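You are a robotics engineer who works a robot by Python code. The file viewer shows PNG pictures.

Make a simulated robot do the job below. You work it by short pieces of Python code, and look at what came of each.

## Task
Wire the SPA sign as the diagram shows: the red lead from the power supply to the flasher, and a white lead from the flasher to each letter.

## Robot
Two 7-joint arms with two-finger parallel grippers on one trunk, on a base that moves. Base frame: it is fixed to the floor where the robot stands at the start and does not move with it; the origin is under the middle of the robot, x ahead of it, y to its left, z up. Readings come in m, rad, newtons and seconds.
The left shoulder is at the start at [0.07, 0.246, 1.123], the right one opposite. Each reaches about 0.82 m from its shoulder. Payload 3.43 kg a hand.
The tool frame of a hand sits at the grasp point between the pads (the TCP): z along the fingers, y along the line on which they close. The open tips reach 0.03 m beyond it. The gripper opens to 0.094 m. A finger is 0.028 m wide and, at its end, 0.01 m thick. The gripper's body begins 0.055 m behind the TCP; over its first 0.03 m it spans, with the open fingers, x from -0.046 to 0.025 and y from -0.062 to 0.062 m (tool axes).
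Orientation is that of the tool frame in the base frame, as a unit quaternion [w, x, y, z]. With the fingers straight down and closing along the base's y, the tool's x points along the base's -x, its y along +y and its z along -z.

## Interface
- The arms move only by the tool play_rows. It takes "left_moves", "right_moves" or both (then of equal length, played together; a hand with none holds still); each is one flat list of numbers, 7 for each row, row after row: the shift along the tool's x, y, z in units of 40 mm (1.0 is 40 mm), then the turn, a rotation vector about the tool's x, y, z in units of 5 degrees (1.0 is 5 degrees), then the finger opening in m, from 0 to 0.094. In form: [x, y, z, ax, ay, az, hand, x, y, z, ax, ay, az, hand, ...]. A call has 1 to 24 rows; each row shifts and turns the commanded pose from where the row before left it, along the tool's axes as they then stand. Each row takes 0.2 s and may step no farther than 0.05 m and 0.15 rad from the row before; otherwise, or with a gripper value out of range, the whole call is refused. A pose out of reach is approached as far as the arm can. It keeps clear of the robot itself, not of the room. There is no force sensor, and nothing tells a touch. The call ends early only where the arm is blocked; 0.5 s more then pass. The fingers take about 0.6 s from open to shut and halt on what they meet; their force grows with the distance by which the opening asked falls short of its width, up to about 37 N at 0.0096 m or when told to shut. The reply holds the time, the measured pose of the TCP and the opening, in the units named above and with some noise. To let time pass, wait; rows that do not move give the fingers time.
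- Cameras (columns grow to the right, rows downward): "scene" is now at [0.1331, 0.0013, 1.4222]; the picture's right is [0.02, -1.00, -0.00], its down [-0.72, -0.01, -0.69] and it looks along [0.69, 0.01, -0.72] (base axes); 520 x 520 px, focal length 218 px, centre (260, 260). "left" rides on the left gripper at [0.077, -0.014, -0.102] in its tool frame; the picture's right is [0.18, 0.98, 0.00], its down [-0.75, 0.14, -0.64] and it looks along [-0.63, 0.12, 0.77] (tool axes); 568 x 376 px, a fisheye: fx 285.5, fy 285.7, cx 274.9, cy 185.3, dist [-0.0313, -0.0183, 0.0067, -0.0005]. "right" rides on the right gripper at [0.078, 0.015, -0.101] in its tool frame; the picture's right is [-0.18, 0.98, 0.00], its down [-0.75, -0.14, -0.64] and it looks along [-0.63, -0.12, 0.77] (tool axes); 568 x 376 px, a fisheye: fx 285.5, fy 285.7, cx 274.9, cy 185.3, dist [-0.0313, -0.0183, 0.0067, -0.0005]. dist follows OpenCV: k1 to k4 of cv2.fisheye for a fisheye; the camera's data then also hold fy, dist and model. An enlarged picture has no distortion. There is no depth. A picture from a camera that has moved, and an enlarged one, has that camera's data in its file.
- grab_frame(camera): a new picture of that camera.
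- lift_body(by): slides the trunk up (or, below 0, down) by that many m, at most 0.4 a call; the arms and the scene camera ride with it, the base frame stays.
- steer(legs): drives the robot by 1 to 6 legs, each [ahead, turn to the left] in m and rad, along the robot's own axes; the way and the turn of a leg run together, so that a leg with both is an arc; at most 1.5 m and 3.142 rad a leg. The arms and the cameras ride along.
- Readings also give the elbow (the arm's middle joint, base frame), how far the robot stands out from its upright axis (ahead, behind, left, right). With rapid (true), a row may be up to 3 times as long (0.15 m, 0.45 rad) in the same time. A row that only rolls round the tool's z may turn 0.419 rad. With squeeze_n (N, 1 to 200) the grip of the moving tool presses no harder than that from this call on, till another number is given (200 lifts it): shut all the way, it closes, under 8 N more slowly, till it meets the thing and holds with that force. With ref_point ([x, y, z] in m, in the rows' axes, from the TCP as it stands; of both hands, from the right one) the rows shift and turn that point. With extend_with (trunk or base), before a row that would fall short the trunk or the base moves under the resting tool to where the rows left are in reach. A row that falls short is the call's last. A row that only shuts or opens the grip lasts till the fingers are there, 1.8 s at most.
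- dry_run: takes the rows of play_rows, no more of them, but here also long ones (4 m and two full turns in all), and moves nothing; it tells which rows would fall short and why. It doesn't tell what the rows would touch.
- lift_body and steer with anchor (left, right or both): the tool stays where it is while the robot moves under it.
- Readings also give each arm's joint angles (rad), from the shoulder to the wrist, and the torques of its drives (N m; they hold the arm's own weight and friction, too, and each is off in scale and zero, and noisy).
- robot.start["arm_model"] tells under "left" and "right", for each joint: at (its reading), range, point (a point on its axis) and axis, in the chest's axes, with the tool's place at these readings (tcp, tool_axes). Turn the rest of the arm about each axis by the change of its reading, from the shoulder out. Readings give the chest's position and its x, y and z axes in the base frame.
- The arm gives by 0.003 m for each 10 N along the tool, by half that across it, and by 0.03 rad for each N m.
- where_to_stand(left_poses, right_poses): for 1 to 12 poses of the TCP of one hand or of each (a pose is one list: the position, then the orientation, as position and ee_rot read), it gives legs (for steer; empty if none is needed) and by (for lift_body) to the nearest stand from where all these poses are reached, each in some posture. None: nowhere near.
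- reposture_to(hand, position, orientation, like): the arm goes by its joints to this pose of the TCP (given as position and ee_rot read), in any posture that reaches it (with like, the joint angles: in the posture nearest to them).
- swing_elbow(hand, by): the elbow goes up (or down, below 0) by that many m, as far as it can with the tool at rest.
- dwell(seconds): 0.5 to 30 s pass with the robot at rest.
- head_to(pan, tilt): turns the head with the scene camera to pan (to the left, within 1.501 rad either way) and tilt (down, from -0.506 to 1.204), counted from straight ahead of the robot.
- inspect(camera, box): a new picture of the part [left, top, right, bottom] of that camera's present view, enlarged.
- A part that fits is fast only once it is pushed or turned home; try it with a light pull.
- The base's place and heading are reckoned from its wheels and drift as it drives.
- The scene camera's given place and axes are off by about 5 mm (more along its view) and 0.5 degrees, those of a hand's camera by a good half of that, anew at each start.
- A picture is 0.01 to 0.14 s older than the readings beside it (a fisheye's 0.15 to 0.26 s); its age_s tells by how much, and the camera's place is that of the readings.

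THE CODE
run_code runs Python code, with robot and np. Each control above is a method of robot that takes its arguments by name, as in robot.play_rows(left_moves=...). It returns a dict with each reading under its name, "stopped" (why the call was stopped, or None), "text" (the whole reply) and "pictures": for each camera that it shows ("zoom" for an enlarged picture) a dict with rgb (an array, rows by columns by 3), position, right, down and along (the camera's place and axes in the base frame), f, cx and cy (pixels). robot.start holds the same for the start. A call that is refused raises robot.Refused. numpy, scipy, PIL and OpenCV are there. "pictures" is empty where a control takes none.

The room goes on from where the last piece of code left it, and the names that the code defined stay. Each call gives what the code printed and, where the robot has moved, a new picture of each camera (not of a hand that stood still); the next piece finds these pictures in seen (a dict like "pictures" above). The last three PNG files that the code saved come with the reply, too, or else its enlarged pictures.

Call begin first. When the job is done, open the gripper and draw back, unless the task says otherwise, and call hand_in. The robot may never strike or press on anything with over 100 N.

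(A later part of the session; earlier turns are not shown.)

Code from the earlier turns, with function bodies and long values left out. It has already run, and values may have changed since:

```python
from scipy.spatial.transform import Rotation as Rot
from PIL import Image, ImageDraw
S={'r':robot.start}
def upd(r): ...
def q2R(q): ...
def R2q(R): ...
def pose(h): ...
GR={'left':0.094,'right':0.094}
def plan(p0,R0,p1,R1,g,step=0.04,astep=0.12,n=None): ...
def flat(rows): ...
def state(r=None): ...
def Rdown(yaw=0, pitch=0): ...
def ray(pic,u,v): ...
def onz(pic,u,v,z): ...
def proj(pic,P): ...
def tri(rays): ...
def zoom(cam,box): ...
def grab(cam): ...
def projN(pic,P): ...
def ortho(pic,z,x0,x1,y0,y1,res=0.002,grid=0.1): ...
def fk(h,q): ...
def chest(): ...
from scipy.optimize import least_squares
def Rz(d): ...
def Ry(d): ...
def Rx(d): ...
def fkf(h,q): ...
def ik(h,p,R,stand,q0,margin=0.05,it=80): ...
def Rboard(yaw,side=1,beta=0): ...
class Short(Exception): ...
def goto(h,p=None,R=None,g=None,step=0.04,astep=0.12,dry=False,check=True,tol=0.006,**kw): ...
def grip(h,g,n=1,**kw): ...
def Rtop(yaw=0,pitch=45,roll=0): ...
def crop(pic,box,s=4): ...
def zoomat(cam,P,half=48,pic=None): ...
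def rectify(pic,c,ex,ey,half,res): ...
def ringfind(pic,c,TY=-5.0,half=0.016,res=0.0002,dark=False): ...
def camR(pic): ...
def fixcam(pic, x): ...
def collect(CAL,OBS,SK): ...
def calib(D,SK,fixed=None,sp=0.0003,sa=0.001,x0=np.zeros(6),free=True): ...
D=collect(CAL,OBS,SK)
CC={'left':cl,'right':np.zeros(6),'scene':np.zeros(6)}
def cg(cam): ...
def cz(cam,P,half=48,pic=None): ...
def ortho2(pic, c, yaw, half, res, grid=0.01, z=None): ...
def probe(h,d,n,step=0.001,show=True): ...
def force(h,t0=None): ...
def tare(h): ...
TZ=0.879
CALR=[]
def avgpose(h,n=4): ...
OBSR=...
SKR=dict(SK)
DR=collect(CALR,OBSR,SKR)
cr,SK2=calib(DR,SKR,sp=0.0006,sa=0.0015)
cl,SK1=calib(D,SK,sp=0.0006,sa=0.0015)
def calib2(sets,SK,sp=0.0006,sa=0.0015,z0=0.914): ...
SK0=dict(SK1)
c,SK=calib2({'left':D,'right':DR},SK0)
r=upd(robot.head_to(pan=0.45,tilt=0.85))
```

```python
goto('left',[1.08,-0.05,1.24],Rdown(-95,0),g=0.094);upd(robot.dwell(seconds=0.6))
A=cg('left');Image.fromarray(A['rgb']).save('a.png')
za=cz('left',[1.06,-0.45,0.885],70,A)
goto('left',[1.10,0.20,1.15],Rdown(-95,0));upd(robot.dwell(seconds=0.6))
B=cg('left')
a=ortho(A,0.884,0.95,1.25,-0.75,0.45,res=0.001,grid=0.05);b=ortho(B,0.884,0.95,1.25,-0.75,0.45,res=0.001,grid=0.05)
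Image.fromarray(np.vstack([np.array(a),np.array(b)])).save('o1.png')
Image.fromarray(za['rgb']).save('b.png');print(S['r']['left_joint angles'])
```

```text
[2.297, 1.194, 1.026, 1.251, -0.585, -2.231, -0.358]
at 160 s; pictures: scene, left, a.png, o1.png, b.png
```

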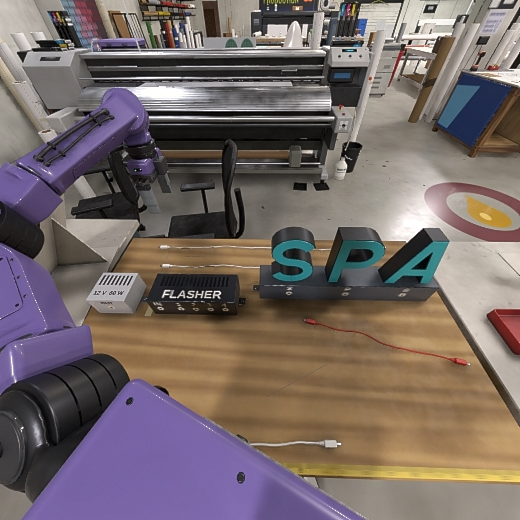

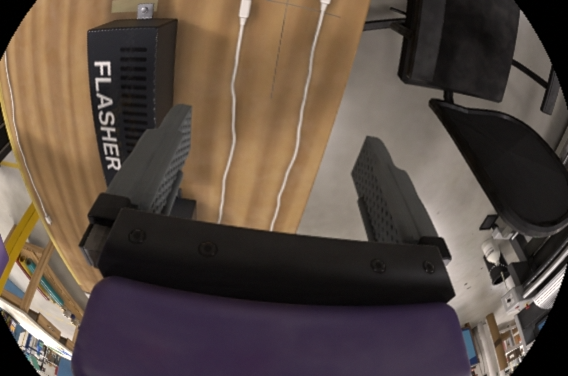

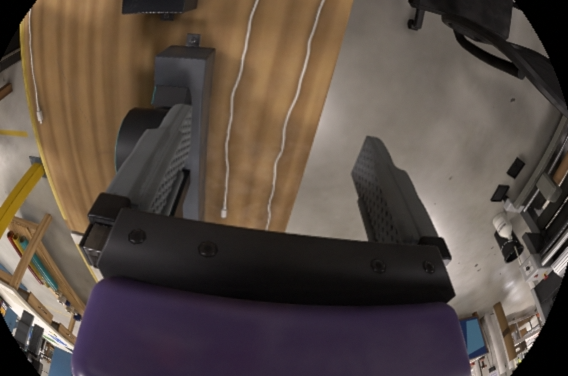

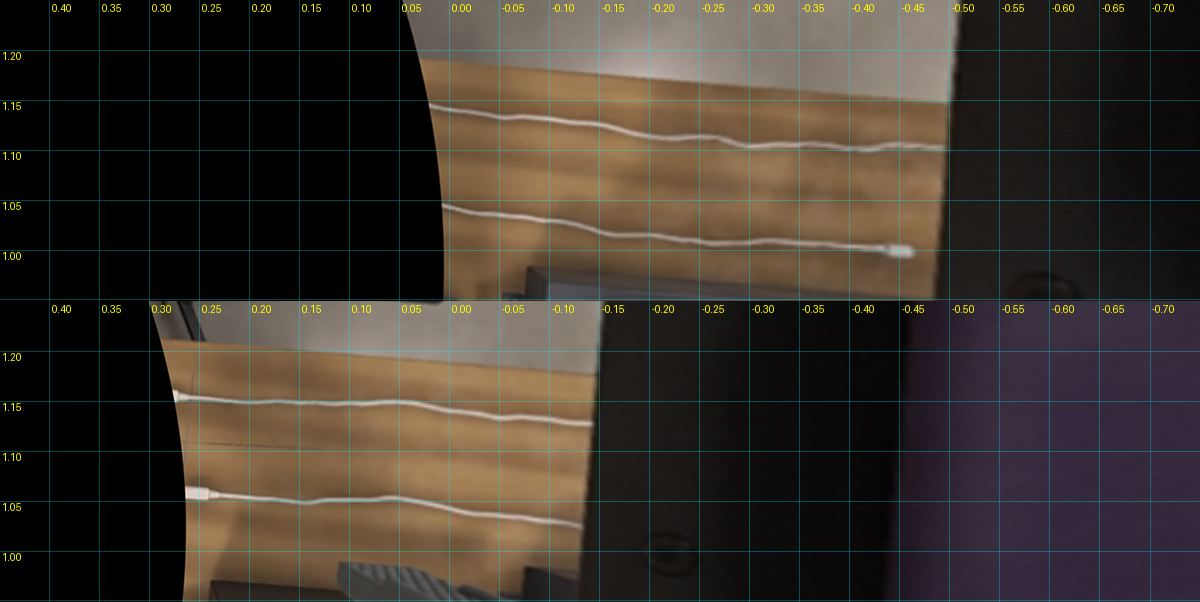

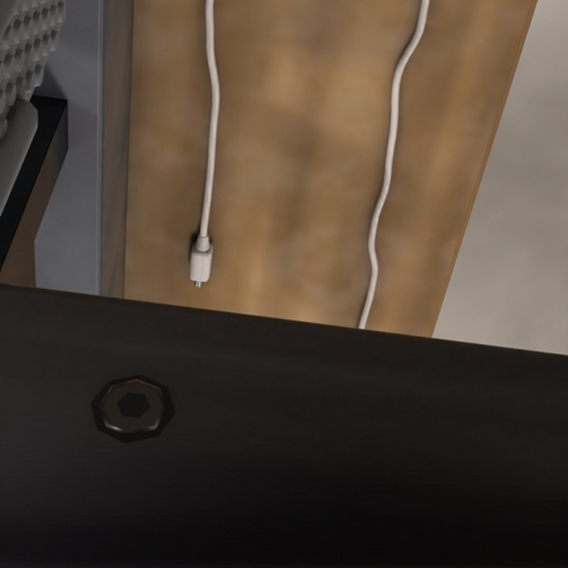

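```python
goto('left',[1.06,0.265,1.05],Rdown(-95,0),g=0.05)
goto('left',[1.06,0.262,0.975],Rdown(-95,0),g=0.05);upd(robot.dwell(seconds=0.6))
c=np.array([1.058,0.253,TZ+0.009])
z=cz('left',c,60)
Image.fromarray(ortho2(z,c,0,0.04,0.00015)).save('o1.png');state()
```

```text
left [1.06   0.2619 0.9744] [-0.001  0.736  0.676  0.   ] w 0.0496 elb [0.7517, 0.3907, 1.1883]
right [ 0.6011 -0.4823  1.2738] [-0.003  0.205  0.979  0.001] w 0.0939 elb [0.3063, -0.538, 1.3137]
t 163.1 base [0.4055, -0.0252, -0.498] chest [0.4039, -0.0264, 1.1893]
at 163 s; pictures: scene, left, o1.png
```

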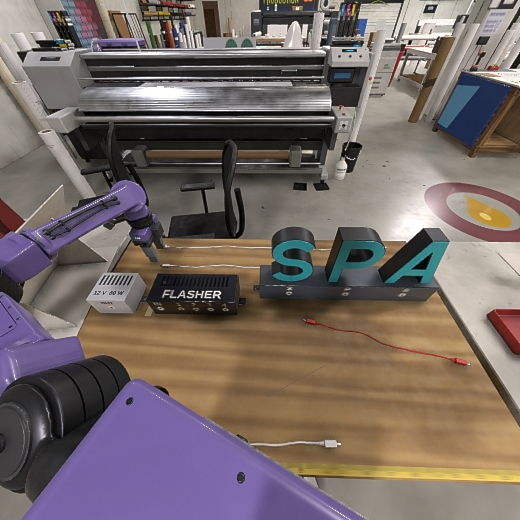

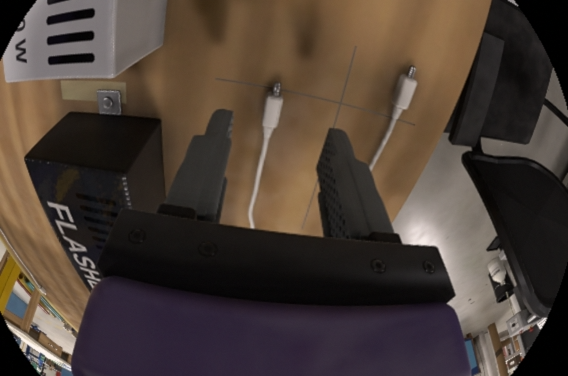

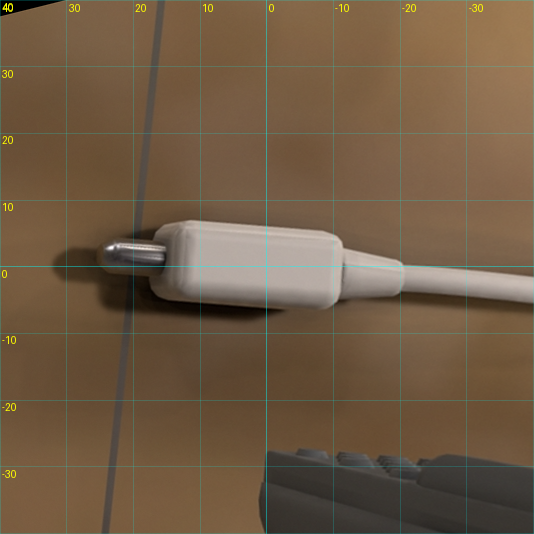

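```python
def fine(h,p,R=None,n=3,step=0.01):
    # go, then correct by the mean of a few readings
    goto(h,p,R,step=step,tol=0.01)
    pm,Rm,sd=avgpose(h,n)
    return pm,Rm
def rel(h,d=(0,0,0),rv=(0,0,0),step=0.01,ref=None,g=None,**kw):
    # shift (base axes) and turn (base axes, rad) from the commanded pose, about the point ref (base frame)
    p,R=pose(h);d=np.array(d,float);dR=Rot.from_rotvec(rv).as_matrix()
    p1=p+d if ref is None else np.array(ref)+dR@(p-np.array(ref))+d
    if g is not None:GR[h]=g
    rows=plan(p,R,p1,dR@R,GR[h],step,0.06)
    r=upd(robot.play_rows(**{h+'_moves':flat(rows)},**kw))
    if r['stopped']:print('STOPPED',r['stopped'])
    return r
Rr=Rdown(-94.5,0)
goto('left',[1.058,0.255,0.94],Rr,g=0.034,step=0.02)
tgt=np.array([1.058,0.255,0.914])
pm,Rm=fine('left',tgt,Rr);print(pm)
tare('left');rel('left',tgt-pm+[0,0,-0.0025]);print(pose('left')[0],force('left'))
grip('left',0.0,2)
z=zoom('left',[225,70,335,180])
```

```text
[1.05856667 0.2552     0.91456667]
[1.059  0.2559 0.9125] [-2.25276386  0.55010088  2.28595482]
width 0.011
at 168 s; pictures: scene, left, 297_zoom.png
```

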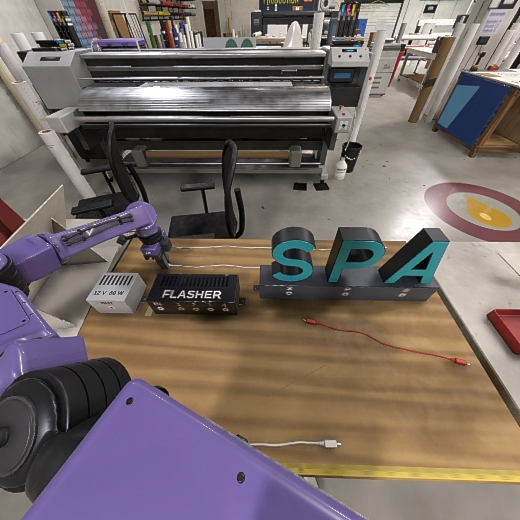

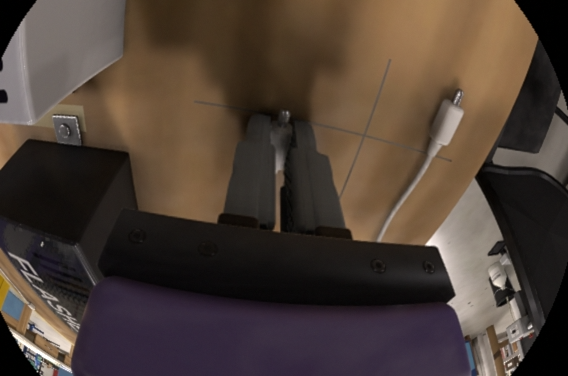

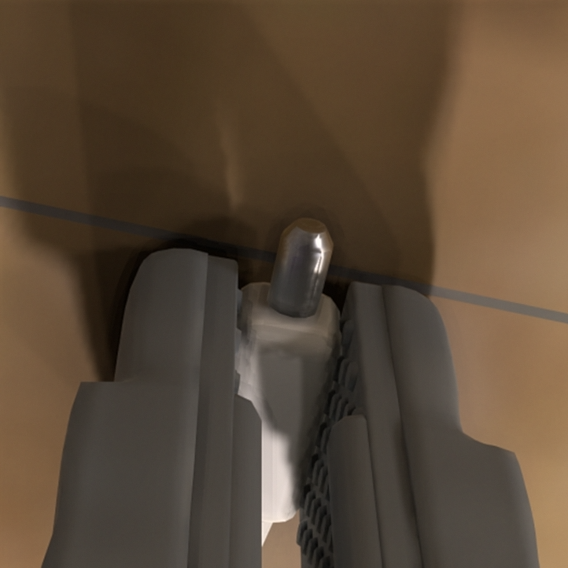

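```python
goto('left',[1.058,0.245,1.00],Rr,step=0.02)
goto('left',[1.06,0.22,1.20],Rtop(80,10),step=0.025)
goto('left',[1.06,0.22,1.35],Rtop(55,35),step=0.025)
print(S['r']['left_joint angles'],S['r']['left_gripper_width'])
goto('left',[1.06,0.20,1.50],Rtop(25,65),step=0.025)
print(S['r']['left_joint angles'],S['r']['left_gripper_width'])
r=upd(robot.head_to(pan=0.5,tilt=0.55))
```

```text
[2.751, 0.993, 0.869, 1.365, -0.578, -2.744, -0.541] 0.011
[2.566, 1.042, 1.475, 1.461, -1.408, -2.361, -1.431] 0.011
at 177 s; pictures: scene, left
```

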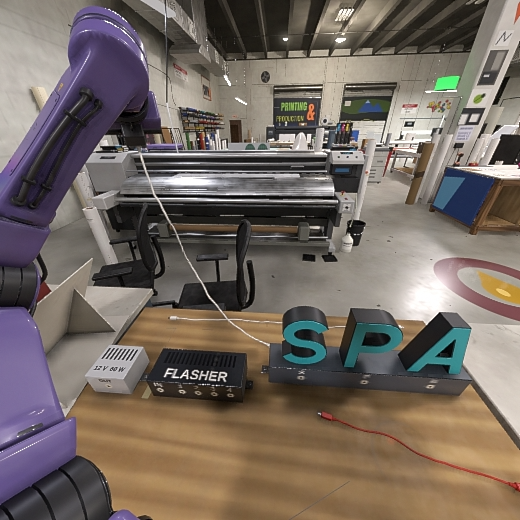

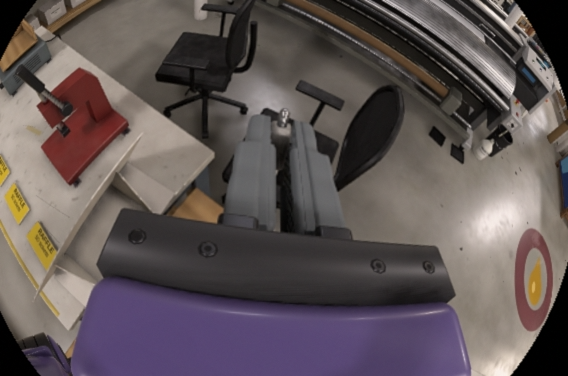

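```python
goto('left',[1.05,0.22,1.63],Rtop(5,90),step=0.015)
print(S['r']['left_joint angles'],S['r']['left_gripper_width'])
goto('left',[1.0,0.20,1.75],Rtop(0,100),step=0.015)
print(S['r']['left_joint angles'],S['r']['left_gripper_width'])
upd(robot.dwell(seconds=1.5))
```

```text
[2.63, 1.07, 1.63, 1.354, -1.806, -1.649, -2.15] 0.011
[2.731, 0.796, 1.724, 1.005, -1.847, -1.499, -2.388] 0.011
at 185 s; pictures: scene, left
```

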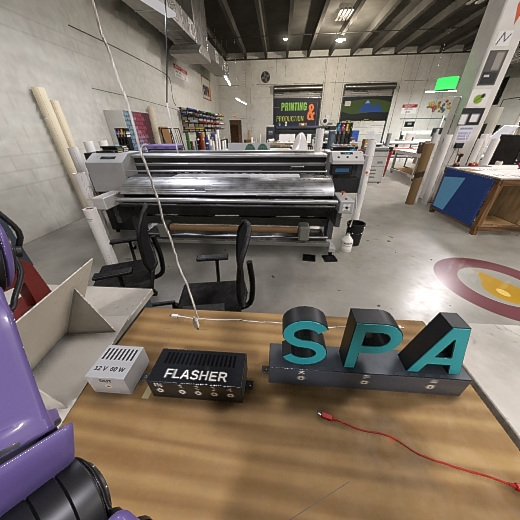

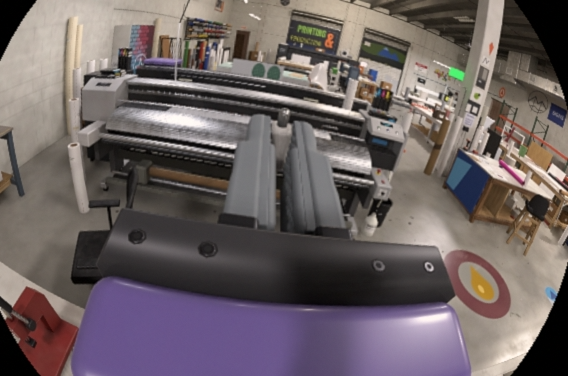

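```python
def Rpl(yaw,pitch=20): return Rdown(yaw,pitch)
def feas(h,p,R,stand,q7s=(0,2.5,-2.5)):
    best=None
    for q7 in q7s:
        q,e,pts=ik(h,p,R,stand,[1.6,0.9,1.3,1.7,-1.2,-1.6,q7],margin=0.08)
        if best is None or e<best[1]-1e-4:best=(q,e,pts)
        if e<1e-3:break
    return best
for stand in[(0.13,-0.05,-5,1.15),(0.18,-0.05,-5,1.15)]:
    print(stand)
    for h,p,yw in[('left',[0.66,0.36,0.913],85),('left',[0.66,0.36,0.913],60),('left',[0.6,0.36,0.913],85),('left',[0.85,0.357,0.94],-5),('left',[0.83,0.068,0.94],-5),('left',[0.8,-0.21,0.913],70),('left',[0.68,-0.55,0.913],-110),('left',[0.54,-0.2,0.913],-95),('left',[0.86,-0.165,0.94],-5),('left',[0.85,-0.335,0.94],-5),
      ('right',[0.6,-0.45,0.913],-95),('right',[0.68,-0.55,0.913],-110),('right',[0.54,-0.2,0.913],-95),('right',[0.8,-0.21,0.913],70),('right',[0.83,-0.5,0.94],-5),('right',[0.86,-0.165,0.94],-5),('right',[0.83,0.07,0.94],-5),('right',[0.84,0.21,0.94],-5),('right',[0.6,0.36,0.913],85)]:
        q,e,pts=feas(h,p,Rpl(yw),stand);print(h,p,yw,round(e,3),np.round(q,2),round(pts[3][2],2))
```

```text
(0.13, -0.05, -5, 1.15)
left [0.66, 0.36, 0.913] 85 0.0 [ 1.84  1.24  1.09  1.74 -1.26 -1.81  2.66] 1.17
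left [0.66, 0.36, 0.913] 60 0.0 [ 1.78  1.35  1.17  1.84 -1.42 -1.68  2.2 ] 1.16
left [0.6, 0.36, 0.913] 85 0.0 [ 1.85  1.44  1.11  1.99 -1.3  -1.91  2.76] 1.16
left [0.85, 0.357, 0.94] -5 0.0 [ 1.59  0.85  1.4   0.87 -1.1  -1.32  0.39] 1.15
left [0.83, 0.068, 0.94] -5 0.0 [ 1.66  0.48  1.31  1.15 -1.25 -1.34  1.09] 1.17
left [0.8, -0.21, 0.913] 70 0.093 [ 1.44 -0.32  1.67  0.43 -1.46 -1.9   2.72] 1.13
left [0.68, -0.55, 0.913] -110 0.29 [ 1.46 -0.32  1.34  0.65 -1.1  -1.11 -0.22] 1.09
left [0.54, -0.2, 0.913] -95 0.0 [ 1.51  0.21  1.47  1.68 -1.23 -1.32  0.26] 1.13
left [0.86, -0.165, 0.94] -5 0.068 [ 1.5  -0.32  1.49  0.12 -1.3  -1.42  0.96] 1.13
left [0.85, -0.335, 0.94] -5 0.146 [ 1.45 -0.32  1.71  0.46 -1.7  -1.35  1.32] 1.14
right [0.6, -0.45, 0.913] -95 0.0 [ 1.89  1.01  1.02  1.78 -1.16 -1.81  2.9 ] 1.19
right [0.68, -0.55, 0.913] -110 0.0 [ 1.76  0.81  1.04  1.13 -1.03 -1.76  2.68] 1.18
right [0.54, -0.2, 0.913] -95 0.0 [ 2.45 -0.13  0.51  1.92 -0.44 -1.03  2.9 ] 1.35
right [0.8, -0.21, 0.913] 70 0.0 [ 1.48  0.26  1.56  0.74 -0.91 -1.48 -0.45] 1.12
right [0.83, -0.5, 0.94] -5 0.0 [ 1.56  0.5   1.43  0.51 -1.07 -1.34  0.39] 1.14
right [0.86, -0.165, 0.94] -5 0.009 [ 1.52 -0.26  1.47  0.11 -1.22 -1.41  0.79] 1.14
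right [0.83, 0.07, 0.94] -5 0.088 [ 1.45 -0.32  1.75  0.51 -1.69 -1.48  1.38] 1.14
right [0.84, 0.21, 0.94] -5 0.212 [ 1.42 -0.32  1.64  0.58 -1.68 -1.47  1.6 ] 1.13
right [0.6, 0.36, 0.913] 85 0.231 [ 1.27 -0.32  1.59  0.92 -1.51 -1.35  0.39] 1.12
(0.18, -0.05, -5, 1.15)
left [0.66, 0.36, 0.913] 85 0.0 [ 1.85  1.4   1.1   1.95 -1.29 -1.89  2.75] 1.16
left [0.66, 0.36, 0.913] 60 0.0 [ 1.78  1.51  1.18  2.04 -1.45 -1.74  2.26] 1.15
left [0.6, 0.36, 0.913] 85 0.0 [ 1.83  1.6   1.13  2.17 -1.32 -1.99  2.82] 1.14
left [0.85, 0.357, 0.94] -5 0.0 [ 1.64  1.07  1.37  1.24 -1.19 -1.3   0.54] 1.16
left [0.83, 0.068, 0.94] -5 0.0 [ 1.71  0.61  1.29  1.44 -1.32 -1.36  1.27] 1.18
left [0.8, -0.21, 0.913] 70 0.072 [ 1.42 -0.32  1.71  0.51 -1.43 -2.02  2.87] 1.13
left [0.68, -0.55, 0.913] -110 0.28 [ 1.31 -0.32  1.63  0.68 -1.4  -1.29 -0.08] 1.11
left [0.54, -0.2, 0.913] -95 0.0 [ 1.53  0.22  1.44  1.83 -1.3  -1.3   0.42] 1.13
left [0.86, -0.165, 0.94] -5 0.004 [ 1.51 -0.32  1.57  0.33 -1.4  -1.48  1.12] 1.13
left [0.85, -0.335, 0.94] -5 0.129 [ 1.44 -0.32  1.77  0.54 -1.75 -1.45  1.44] 1.14
right [0.6, -0.45, 0.913] -95 0.0 [ 2.2   1.05  0.67  1.99 -1.17 -1.68  2.92] 1.22
right [0.68, -0.55, 0.913] -110 0.0 [ 1.83  1.    1.03  1.42 -1.1  -1.8   2.8 ] 1.18
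right [0.54, -0.2, 0.913] -95 0.0 [ 2.57 -0.17  0.54  2.1  -0.43 -0.91  2.92] 1.37
right [0.8, -0.21, 0.913] 70 0.0 [ 1.5   0.49  1.51  1.17 -0.98 -1.4  -0.28] 1.13
right [0.83, -0.5, 0.94] -5 0.0 [ 1.62  0.81  1.37  1.04 -1.18 -1.31  0.61] 1.16
right [0.86, -0.165, 0.94] -5 0.0 [ 1.65  0.15  1.31  0.92 -1.22 -1.38  1.21] 1.16
right [0.83, 0.07, 0.94] -5 0.062 [ 1.43 -0.32  1.77  0.61 -1.68 -1.6   1.49] 1.14
right [0.84, 0.21, 0.94] -5 0.191 [ 1.56 -0.32  1.31  0.73 -1.34 -1.4   1.7 ] 1.11
right [0.6, 0.36, 0.913] 85 0.308 [ 1.45 -0.32  1.46  0.88 -1.4  -1.29  0.59] 1.07
at 185 s; pictures: none, as the robot has not moved
```

```python
goto('left',[0.85,0.08,1.76],Rtop(-20,100),step=0.012)
r=upd(robot.steer(legs=[[0,0.41],[-0.21,0]]));print(r['stopped'])
r=upd(robot.head_to(pan=0.0,tilt=0.7))
upd(robot.dwell(seconds=2));state();print(S['r']['left_joint angles'])
```

```text
None
left [0.5689 0.2662 1.7596] [-0.019  0.642  0.015  0.767] w 0.011 elb [0.3853, 0.3879, 1.4193]
right [ 0.5584 -0.3512  1.2741] [-0.003  0.008  1.    -0.001] w 0.0939 elb [0.3069, -0.5153, 1.3146]
t 199.5 base [0.1984, -0.0057, -0.099] chest [0.1988, -0.0053, 1.1903]
[2.78, 0.702, 1.897, 1.232, -1.518, -1.775, -2.107]
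at 200 s; pictures: scene, right, left
```

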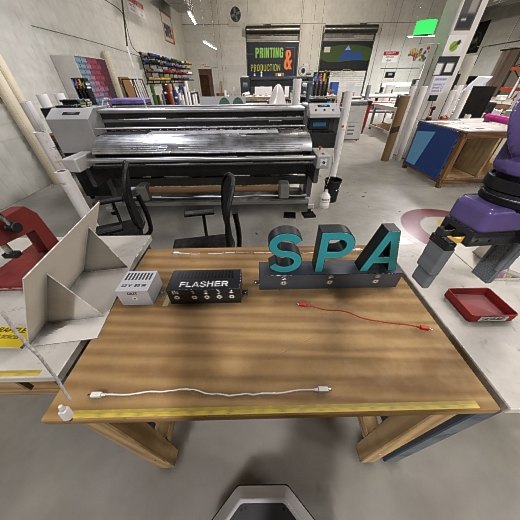

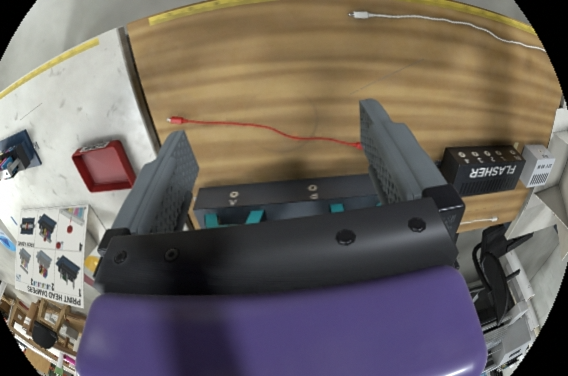

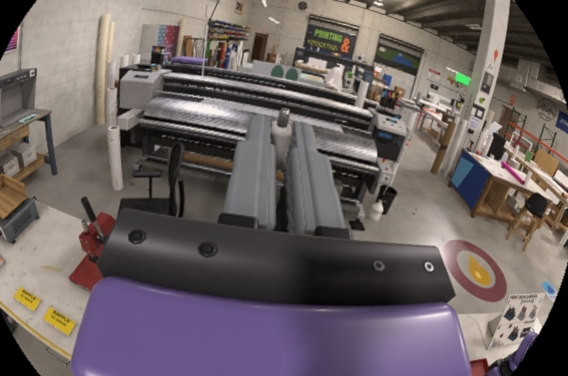

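```python
goto('right',[0.50,-0.58,1.22],Rdown(-20,0))
r=upd(robot.lift_body(by=0.06))
goto('left',[0.62,0.05,1.75],Rtop(-35,100),step=0.012)
for y in(-0.30,-0.27,-0.24,-0.2):
    if goto('left',[0.57,y,1.68],Rtop(-70,100),dry=True):break
goto('left',[0.57,y,1.68],Rtop(-70,100),step=0.012)
upd(robot.dwell(seconds=3));state();print(S['r']['left_joint angles'])
```

```text
Traceback (most recent call last):
  File "code50", line 1, in <module>
    goto('right',[0.50,-0.58,1.22],Rdown(-20,0))
    ~~~~^^^^^^^^^^^^^^^^^^^^^^^^^^^^^^^^^^^^^^^^
  File "code20", line 13, in goto
    if not ok: raise Short(r['text'])
               ^^^^^^^^^^^^^^^^^^^^^^
Short: right hand would fall short: row 4, 5, 6, 7 (row 4: joint 1, 6 at its end (1 is at the shoulder); short by 0.023 m and 0.035 rad; another posture of the arm reaches the last pose; with extend_with the robot looks for a place from which the rows are in reach)
at 203 s; pictures: scene
```

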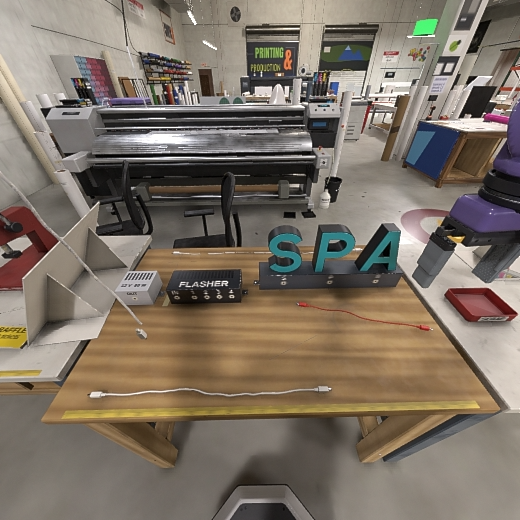

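```python
goto('right',[0.58,-0.42,1.12],Rdown(0,10))
goto('right',[0.52,-0.60,1.10],Rdown(10,10))
r=upd(robot.lift_body(by=0.06))
goto('left',[0.62,0.05,1.75],Rtop(-35,100),step=0.012)
for y in(-0.30,-0.27,-0.24,-0.2):
    if goto('left',[0.57,y,1.68],Rtop(-70,100),dry=True):break
goto('left',[0.57,y,1.68],Rtop(-70,100),step=0.012)
upd(robot.dwell(seconds=3));state();print(S['r']['left_joint angles'])
```

```text
every row is in reach
left [ 0.5704 -0.2989  1.6778] [ 0.44   0.525 -0.37   0.628] w 0.011 elb [0.4846, 0.1486, 1.447]
right [ 0.5202 -0.6011  1.1589] [ 0.087 -0.087  0.992  0.006] w 0.0939 elb [0.1842, -0.5392, 1.219]
t 228.8 base [0.1984, -0.0057, -0.099] chest [0.199, -0.0072, 1.25]
[2.307, -0.124, 2.0, 1.03, -1.628, -0.606, -2.346]
at 229 s; pictures: scene, right, left
```

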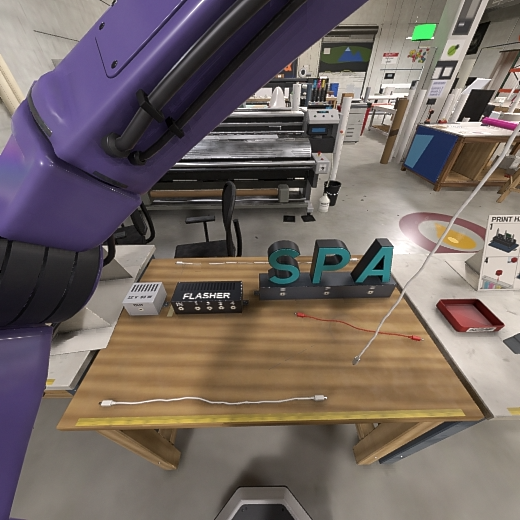

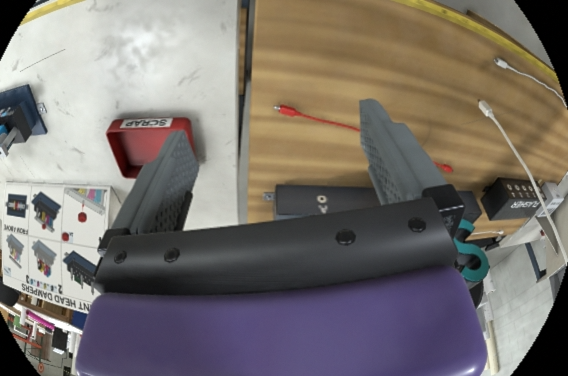

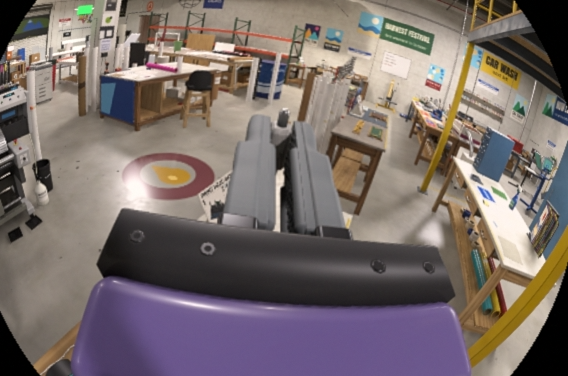

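```python
ims=[]
upd(robot.dwell(seconds=10))
for i in range(4):
    upd(robot.dwell(seconds=0.5));a=cg('scene');b=cg('right');ims.append(np.hstack([a['rgb'][280:430,280:480],b['rgb'][40:190,368:568]]))
Image.fromarray(np.vstack(ims)).resize((800,1200)).save('a.png')
```

```text
at 244 s; pictures: scene, a.png
```

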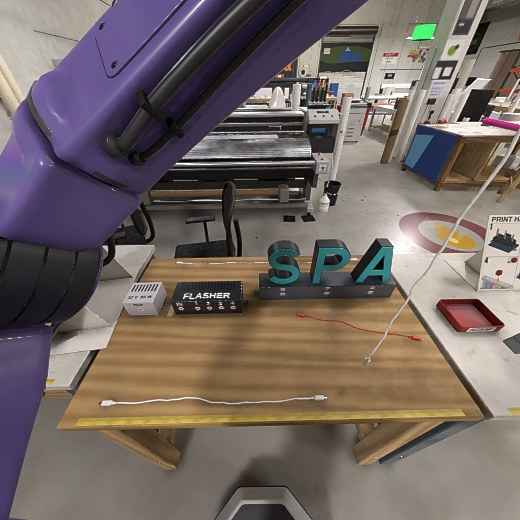

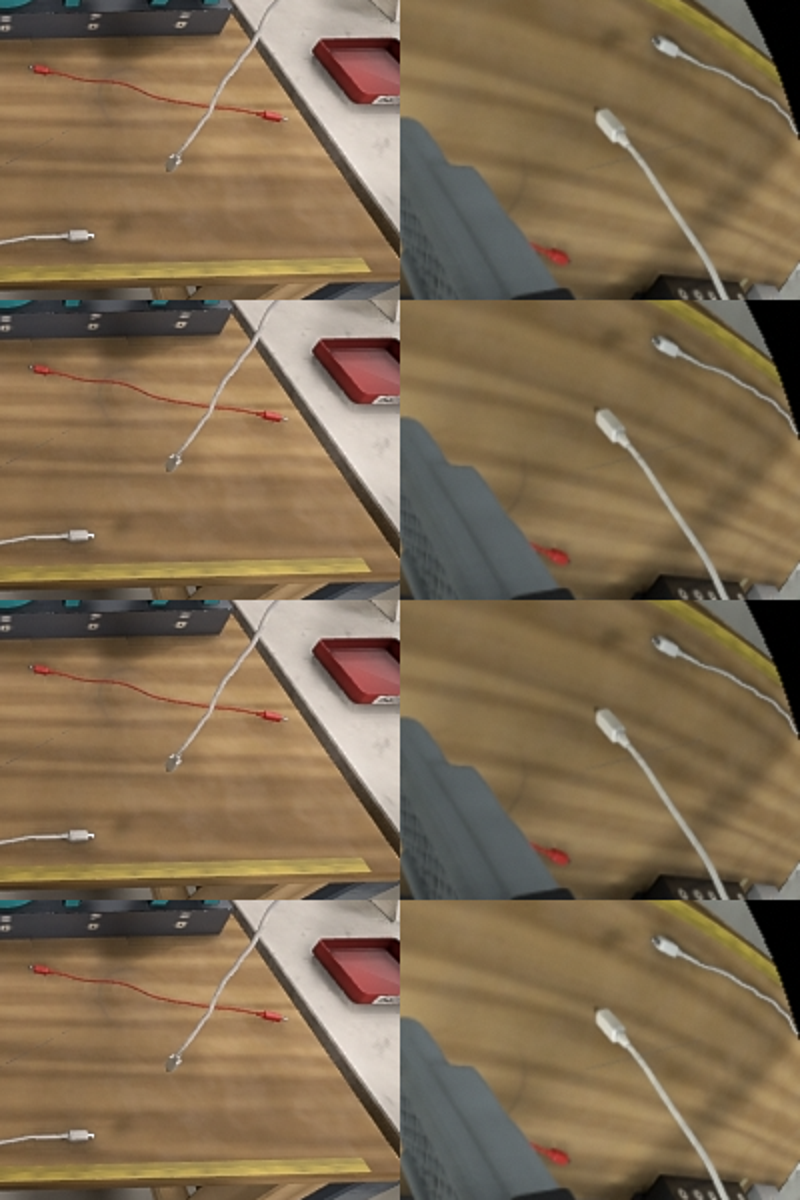

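```python
P,res=tri([ray(a,367,361),ray(b,472,102)]);print(P,res)
dx=0.585-P[0]
goto('left',[0.57+dx,-0.30,1.68-(P[2]-0.9)+0.01],Rtop(-70,100),step=0.01)
goto('left',[0.585+dx,-0.18,1.58],Rtop(-50,95),step=0.012)
goto('left',[0.61,0.0,1.47],Rtop(-20,80),step=0.015)
state();print(S['r']['left_joint angles'])
```

```text
[ 0.58074068 -0.33207014  0.97711683] [0.0025, 0.0025]
left [ 0.6117 -0.0028  1.4671] [ 0.111  0.754 -0.134  0.633] w 0.011 elb [0.4659, 0.3868, 1.4239]
right [ 0.5204 -0.6006  1.1602] [ 0.087 -0.087  0.992  0.006] w 0.0939 elb [0.1831, -0.5387, 1.2152]
t 252.4 base [0.1984, -0.0057, -0.099] chest [0.1974, -0.0065, 1.2497]
[2.384, 0.733, 1.752, 2.211, -1.494, -1.677, -1.262]
at 252 s; pictures: scene, left
```

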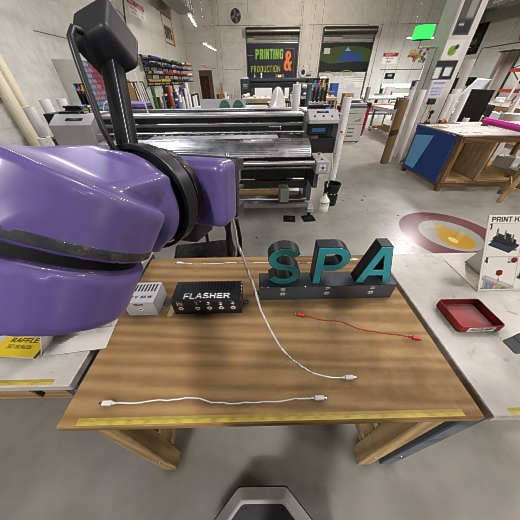

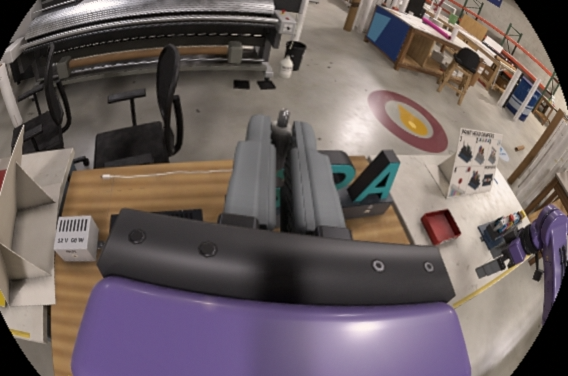

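```python
for p,yw,pt in[([0.64,0.13,1.33],20,50),([0.65,0.24,1.16],55,22),([0.65,0.33,1.02],75,5),([0.645,0.365,0.94],82,0)]:
    goto('left',p,Rtop(yw,pt),step=0.015,astep=0.08);print(S['r']['left_joint angles'])
state()
```

```text
[2.581, 0.81, 1.304, 2.238, -0.869, -2.133, -0.693]
[2.421, 1.105, 0.946, 2.227, -0.845, -2.054, -0.41]
[2.183, 1.442, 0.806, 2.096, -1.129, -1.731, -0.562]
[2.061, 1.491, 0.707, 1.97, -1.274, -1.438, -0.717]
left [0.6457 0.3647 0.94  ] [-0.001  0.756  0.655 -0.001] w 0.011 elb [0.3704, 0.5134, 1.2545]
right [ 0.5202 -0.6004  1.1603] [ 0.087 -0.087  0.992  0.006] w 0.0939 elb [0.1856, -0.5408, 1.2162]
t 263.7 base [0.1984, -0.0057, -0.099] chest [0.1979, -0.0067, 1.2505]
at 264 s; pictures: scene, left
```

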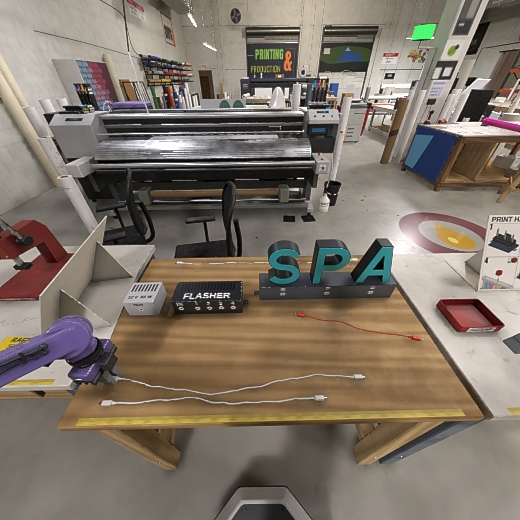

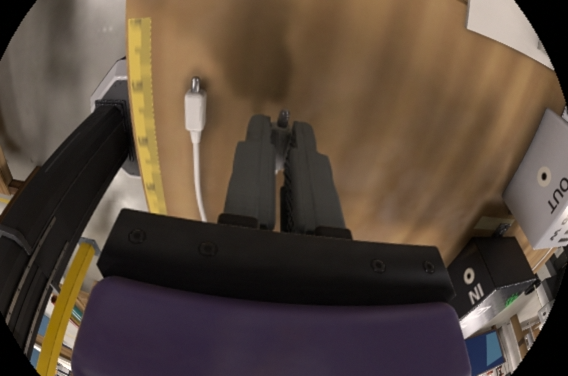

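```python
goto('left',[0.65,0.368,0.914],Rtop(78,0),step=0.01)
grip('left',0.034,2)
goto('left',[0.65,0.36,1.0],Rtop(78,0),step=0.02)
Image.fromarray(grab('left')['rgb']).save('a.png')
goto('left',[0.70,0.22,1.30],Rdown(-65,0),g=0.05)
goto('right',[0.57,-0.40,1.22],Rdown(0,0));goto('right',[0.57,-0.36,1.33],Rdown(0,0))
r=upd(robot.steer(legs=[[0.21,0],[0,-0.42]]));print(r['stopped'])
r=upd(robot.lift_body(by=-0.06));print(r['stopped'])
r=upd(robot.head_to(pan=0.45,tilt=0.85))
state()
```

```text
width 0.0336
None
None
left [ 0.9654 -0.0217  1.2419] [ 0.     0.699  0.715 -0.002] w 0.0497 elb [0.8051, 0.2662, 1.3576]
right [ 0.61   -0.5017  1.2735] [0.001 0.208 0.978 0.   ] w 0.0939 elb [0.3144, -0.5386, 1.3115]
t 278.5 base [0.4135, -0.0275, -0.511] chest [0.4139, -0.0293, 1.1899]
at 278 s; pictures: scene, right, left, a.png
```

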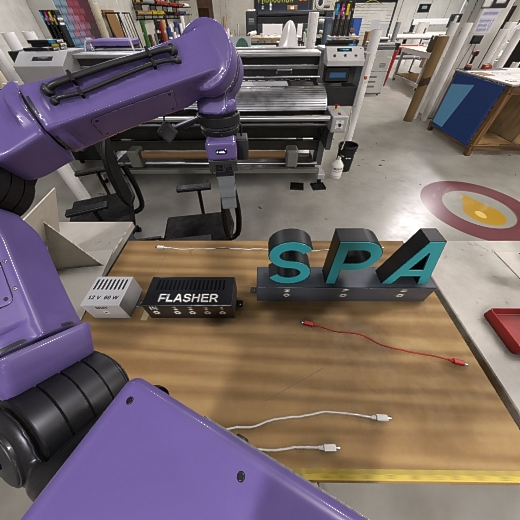

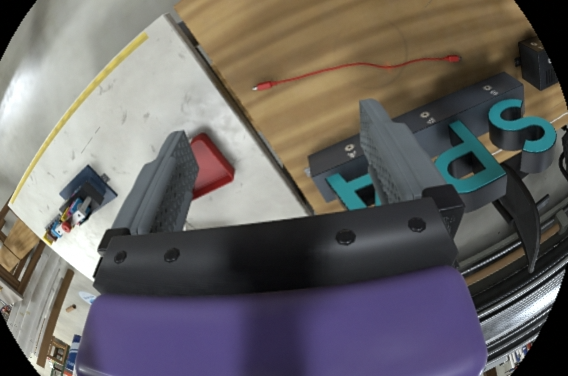

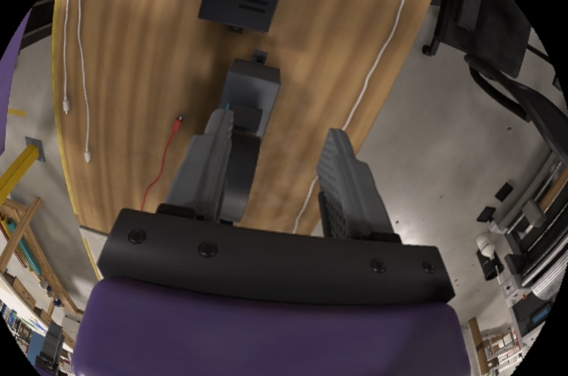

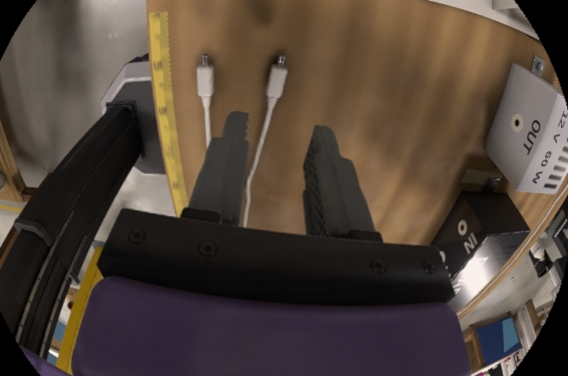

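```python
goto('left',[1.10,0.22,1.16],Rdown(-95,0))
goto('left',[1.155,0.285,0.975],Rdown(-95,0),g=0.05);upd(robot.dwell(seconds=0.6))
c=np.array([1.155,0.28,TZ+0.009])
z=cz('left',c,60)
Image.fromarray(ortho2(z,c,0,0.04,0.00015)).save('o1.png');state();print(S['r']['left_joint angles'])
```

```text
left [1.1569 0.2845 0.9748] [-0.001  0.739  0.674  0.002] w 0.0497 elb [0.8259, 0.33, 1.2163]
right [ 0.6111 -0.5007  1.2725] [0.001 0.208 0.978 0.   ] w 0.0939 elb [0.3144, -0.5386, 1.3115]
t 283.1 base [0.4135, -0.0275, -0.511] chest [0.4133, -0.0284, 1.1879]
[1.97, 1.23, 0.888, 1.0, -0.796, -1.663, -0.948]
at 283 s; pictures: scene, left, o1.png
```

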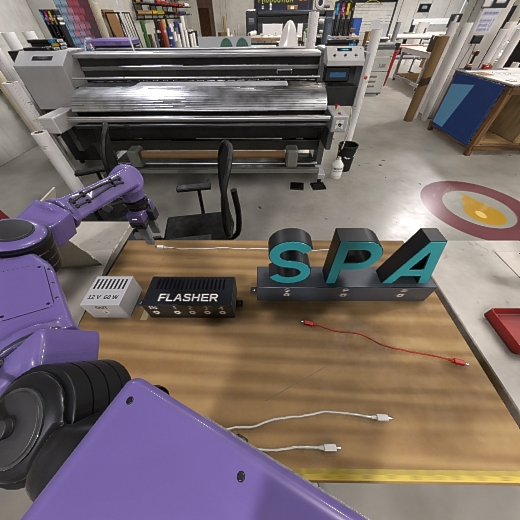

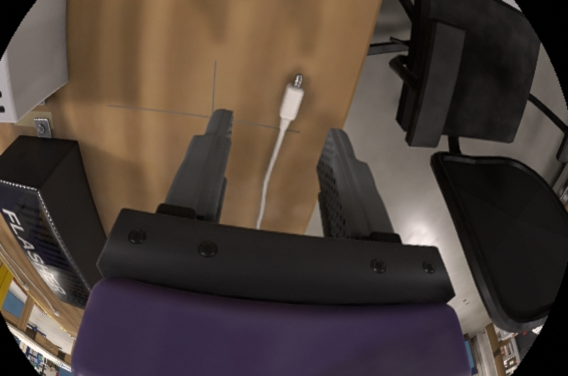

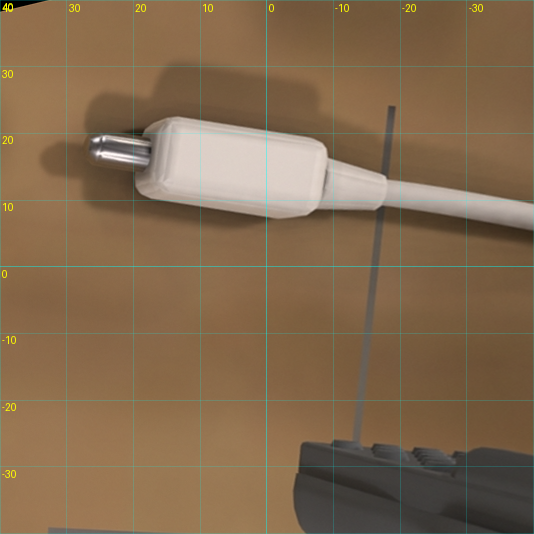

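```python
Rr=Rdown(-98,0)
goto('left',[1.1697,0.2845,0.94],Rr,g=0.034,step=0.02)
tgt=np.array([1.1697,0.2845,0.914])
pm,Rm=fine('left',tgt,Rr);print(pm)
tare('left');rel('left',tgt-pm+[0,0,-0.0025]);print(pose('left')[0],force('left'))
grip('left',0.0,2)
z=zoom('left',[225,70,335,180])
assert S['r']['left_gripper_width']>0.009
goto('left',[1.14,0.27,1.00],Rr,step=0.02)
goto('left',[1.09,0.24,1.20],Rtop(80,10),step=0.025)
goto('left',[1.08,0.23,1.35],Rtop(55,35),step=0.025)
goto('left',[1.07,0.22,1.50],Rtop(25,65),step=0.025)
print(S['r']['left_joint angles'],S['r']['left_gripper_width'])
r=upd(robot.head_to(pan=0.5,tilt=0.55))
```

```text
[1.16843333 0.28456667 0.91446667]
[1.1697 0.283  0.9116] [-1.91305064 -0.33105682  1.56309968]
width 0.0109
[2.588, 1.096, 1.484, 1.464, -1.44, -2.36, -1.496] 0.0108
at 298 s; pictures: scene, left, 399_zoom.png
```

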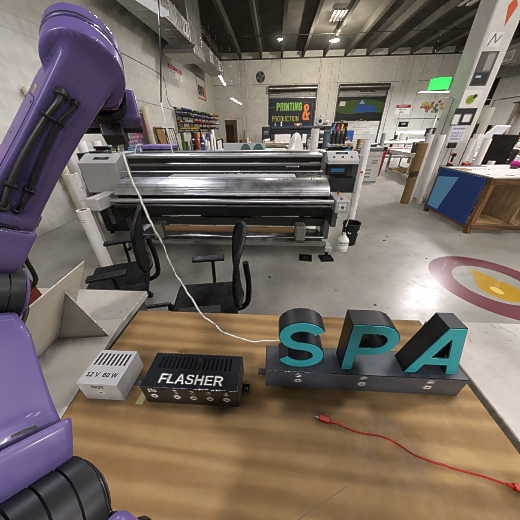

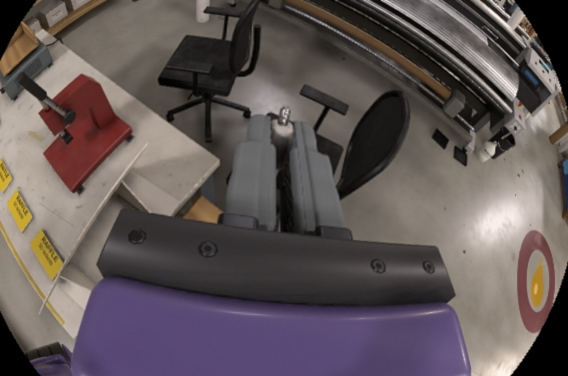

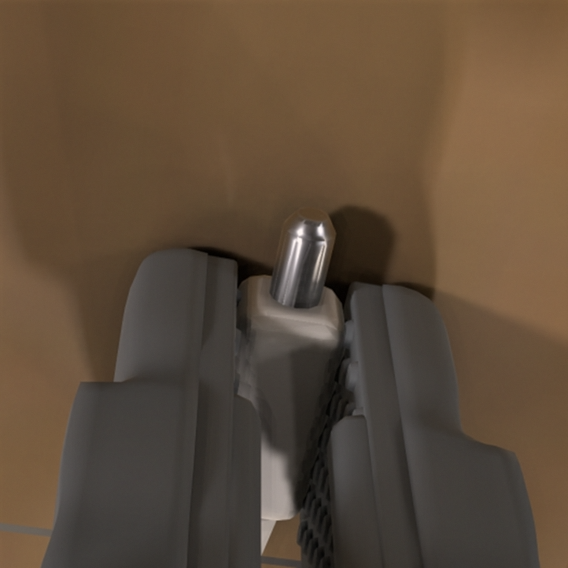

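```python
r=upd(robot.lift_body(by=0.06))
goto('left',[1.06,0.22,1.69],Rtop(5,90),step=0.015)
goto('left',[1.04,0.19,1.78],Rtop(0,100),step=0.008)
goto('left',[1.0,0.19,1.86],Rtop(0,110),step=0.008)
print(S['r']['left_joint angles'],S['r']['left_gripper_width'])
upd(robot.dwell(seconds=1.5));state()
```

```text
[2.759, 0.71, 1.723, 0.871, -1.99, -1.278, -2.491] 0.0108
left [1.0004 0.1926 1.8595] [-0.002  0.573  0.     0.819] w 0.0108 elb [0.7523, 0.257, 1.4725]
right [ 0.6108 -0.5011  1.3331] [0.001 0.208 0.978 0.   ] w 0.0939 elb [0.3141, -0.5359, 1.3718]
t 310.5 base [0.4135, -0.0275, -0.511] chest [0.4139, -0.0282, 1.2477]
at 311 s; pictures: scene, right, left
```

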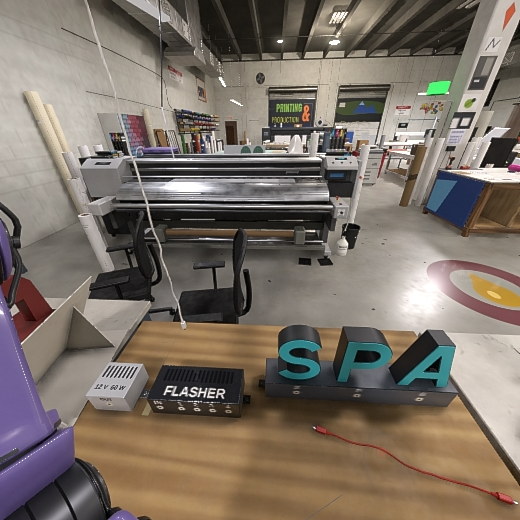

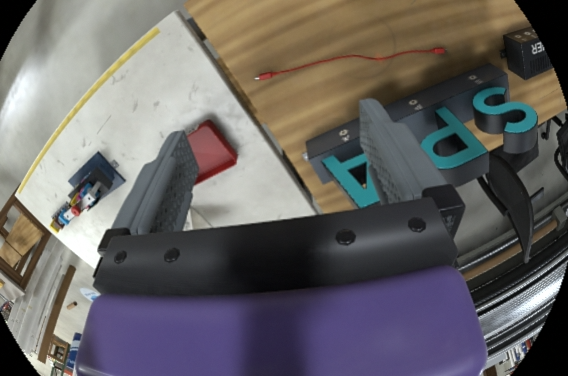

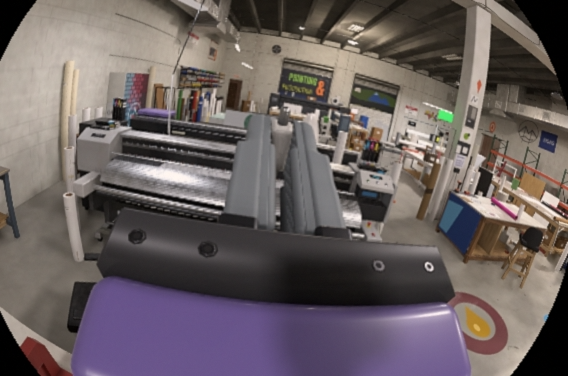

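```python
goto('left',[0.84,0.13,1.87],Rtop(-20,110),step=0.01)
goto('left',[0.78,-0.04,1.86],Rtop(-40,110),step=0.01)
r=upd(robot.steer(legs=[[0,0.72],[-0.21,0],[0,-0.30]]));print(r['stopped'])
r=upd(robot.head_to(pan=0.0,tilt=0.7))
goto('right',[0.58,-0.48,1.16],Rdown(0,10))
goto('right',[0.52,-0.68,1.14],Rdown(20,10))
upd(robot.dwell(seconds=2));state();print(S['r']['left_joint angles'])
```

```text
None
left [0.5454 0.0665 1.8606] [ 0.12   0.567 -0.082  0.811] w 0.0108 elb [0.4105, 0.2692, 1.498]
right [ 0.5183 -0.6798  1.1408] [ 0.086 -0.174  0.981  0.017] w 0.0939 elb [0.181, -0.6046, 1.2171]
t 334.4 base [0.2043, -0.067, -0.106] chest [0.2045, -0.0675, 1.246]
[2.719, 0.482, 2.063, 1.154, -1.623, -1.51, -2.107]
at 335 s; pictures: scene, right, left
```

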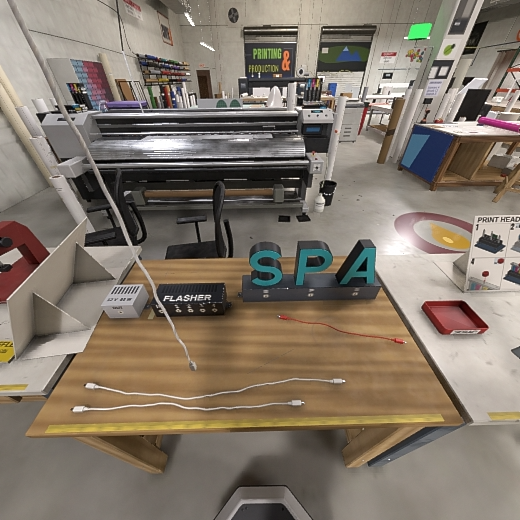

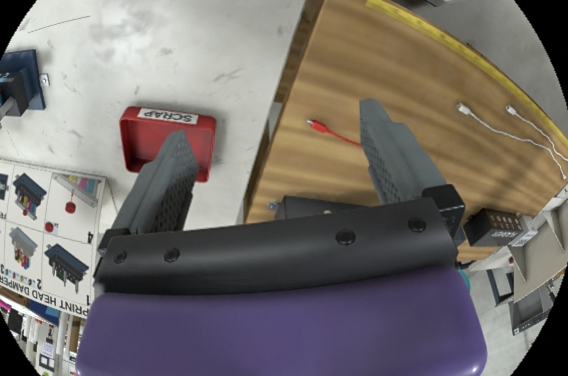

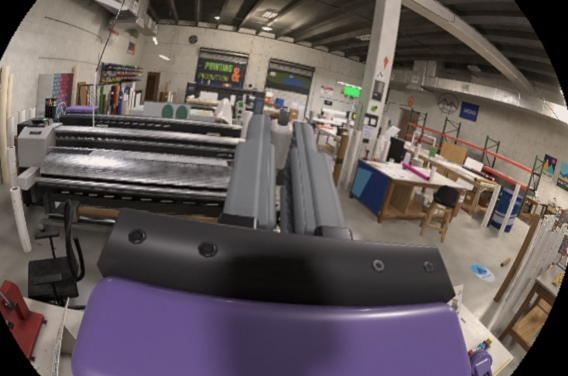

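```python
for y in(-0.38,-0.35,-0.32,-0.29,-0.26):
    if goto('left',[0.63,y,1.78],Rtop(-62,110),dry=True):break
goto('left',[0.63,y,1.78],Rtop(-62,110),step=0.012)
upd(robot.dwell(seconds=14));state();print(S['r']['left_joint angles'])
a=cg('scene');b=cg('right')
ortho(a,TZ+0.003,0.42,1.0,-0.7,0.55,res=0.001,grid=0.05).save('o1.png')
```

```text
left hand would fall short: row 10, 11, 12 (row 10: the arm would meet the robot's body; short by 0.006 m and 0.017 rad; no clear posture reaches the last pose from here; with extend_with the robot looks for a place from which the rows are in reach)
left hand would fall short: row 10, 11 (row 10: the arm would meet the robot's body; short by 0.007 m and 0.017 rad; no clear posture reaches the last pose from here; with extend_with the robot looks for a place from which the rows are in reach)
left hand would fall short: row 11 (row 11: the arm would meet the robot's body; short by 0.011 m and 0.017 rad; no clear posture reaches the last pose from here; with extend_with the robot looks for a place from which the rows are in reach)
every row is in reach
left [ 0.6288 -0.2908  1.7789] [ 0.421  0.494 -0.296  0.701] w 0.0108 elb [0.4734, 0.0815, 1.4683]
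right [ 0.5183 -0.68    1.1407] [ 0.086 -0.174  0.981  0.017] w 0.0939 elb [0.184, -0.6028, 1.2168]
t 357.7 base [0.2043, -0.067, -0.106] chest [0.2061, -0.069, 1.2492]
[2.388, -0.148, 2.122, 0.714, -1.597, -0.602, -2.571]
at 358 s; pictures: scene, left, o1.png
```

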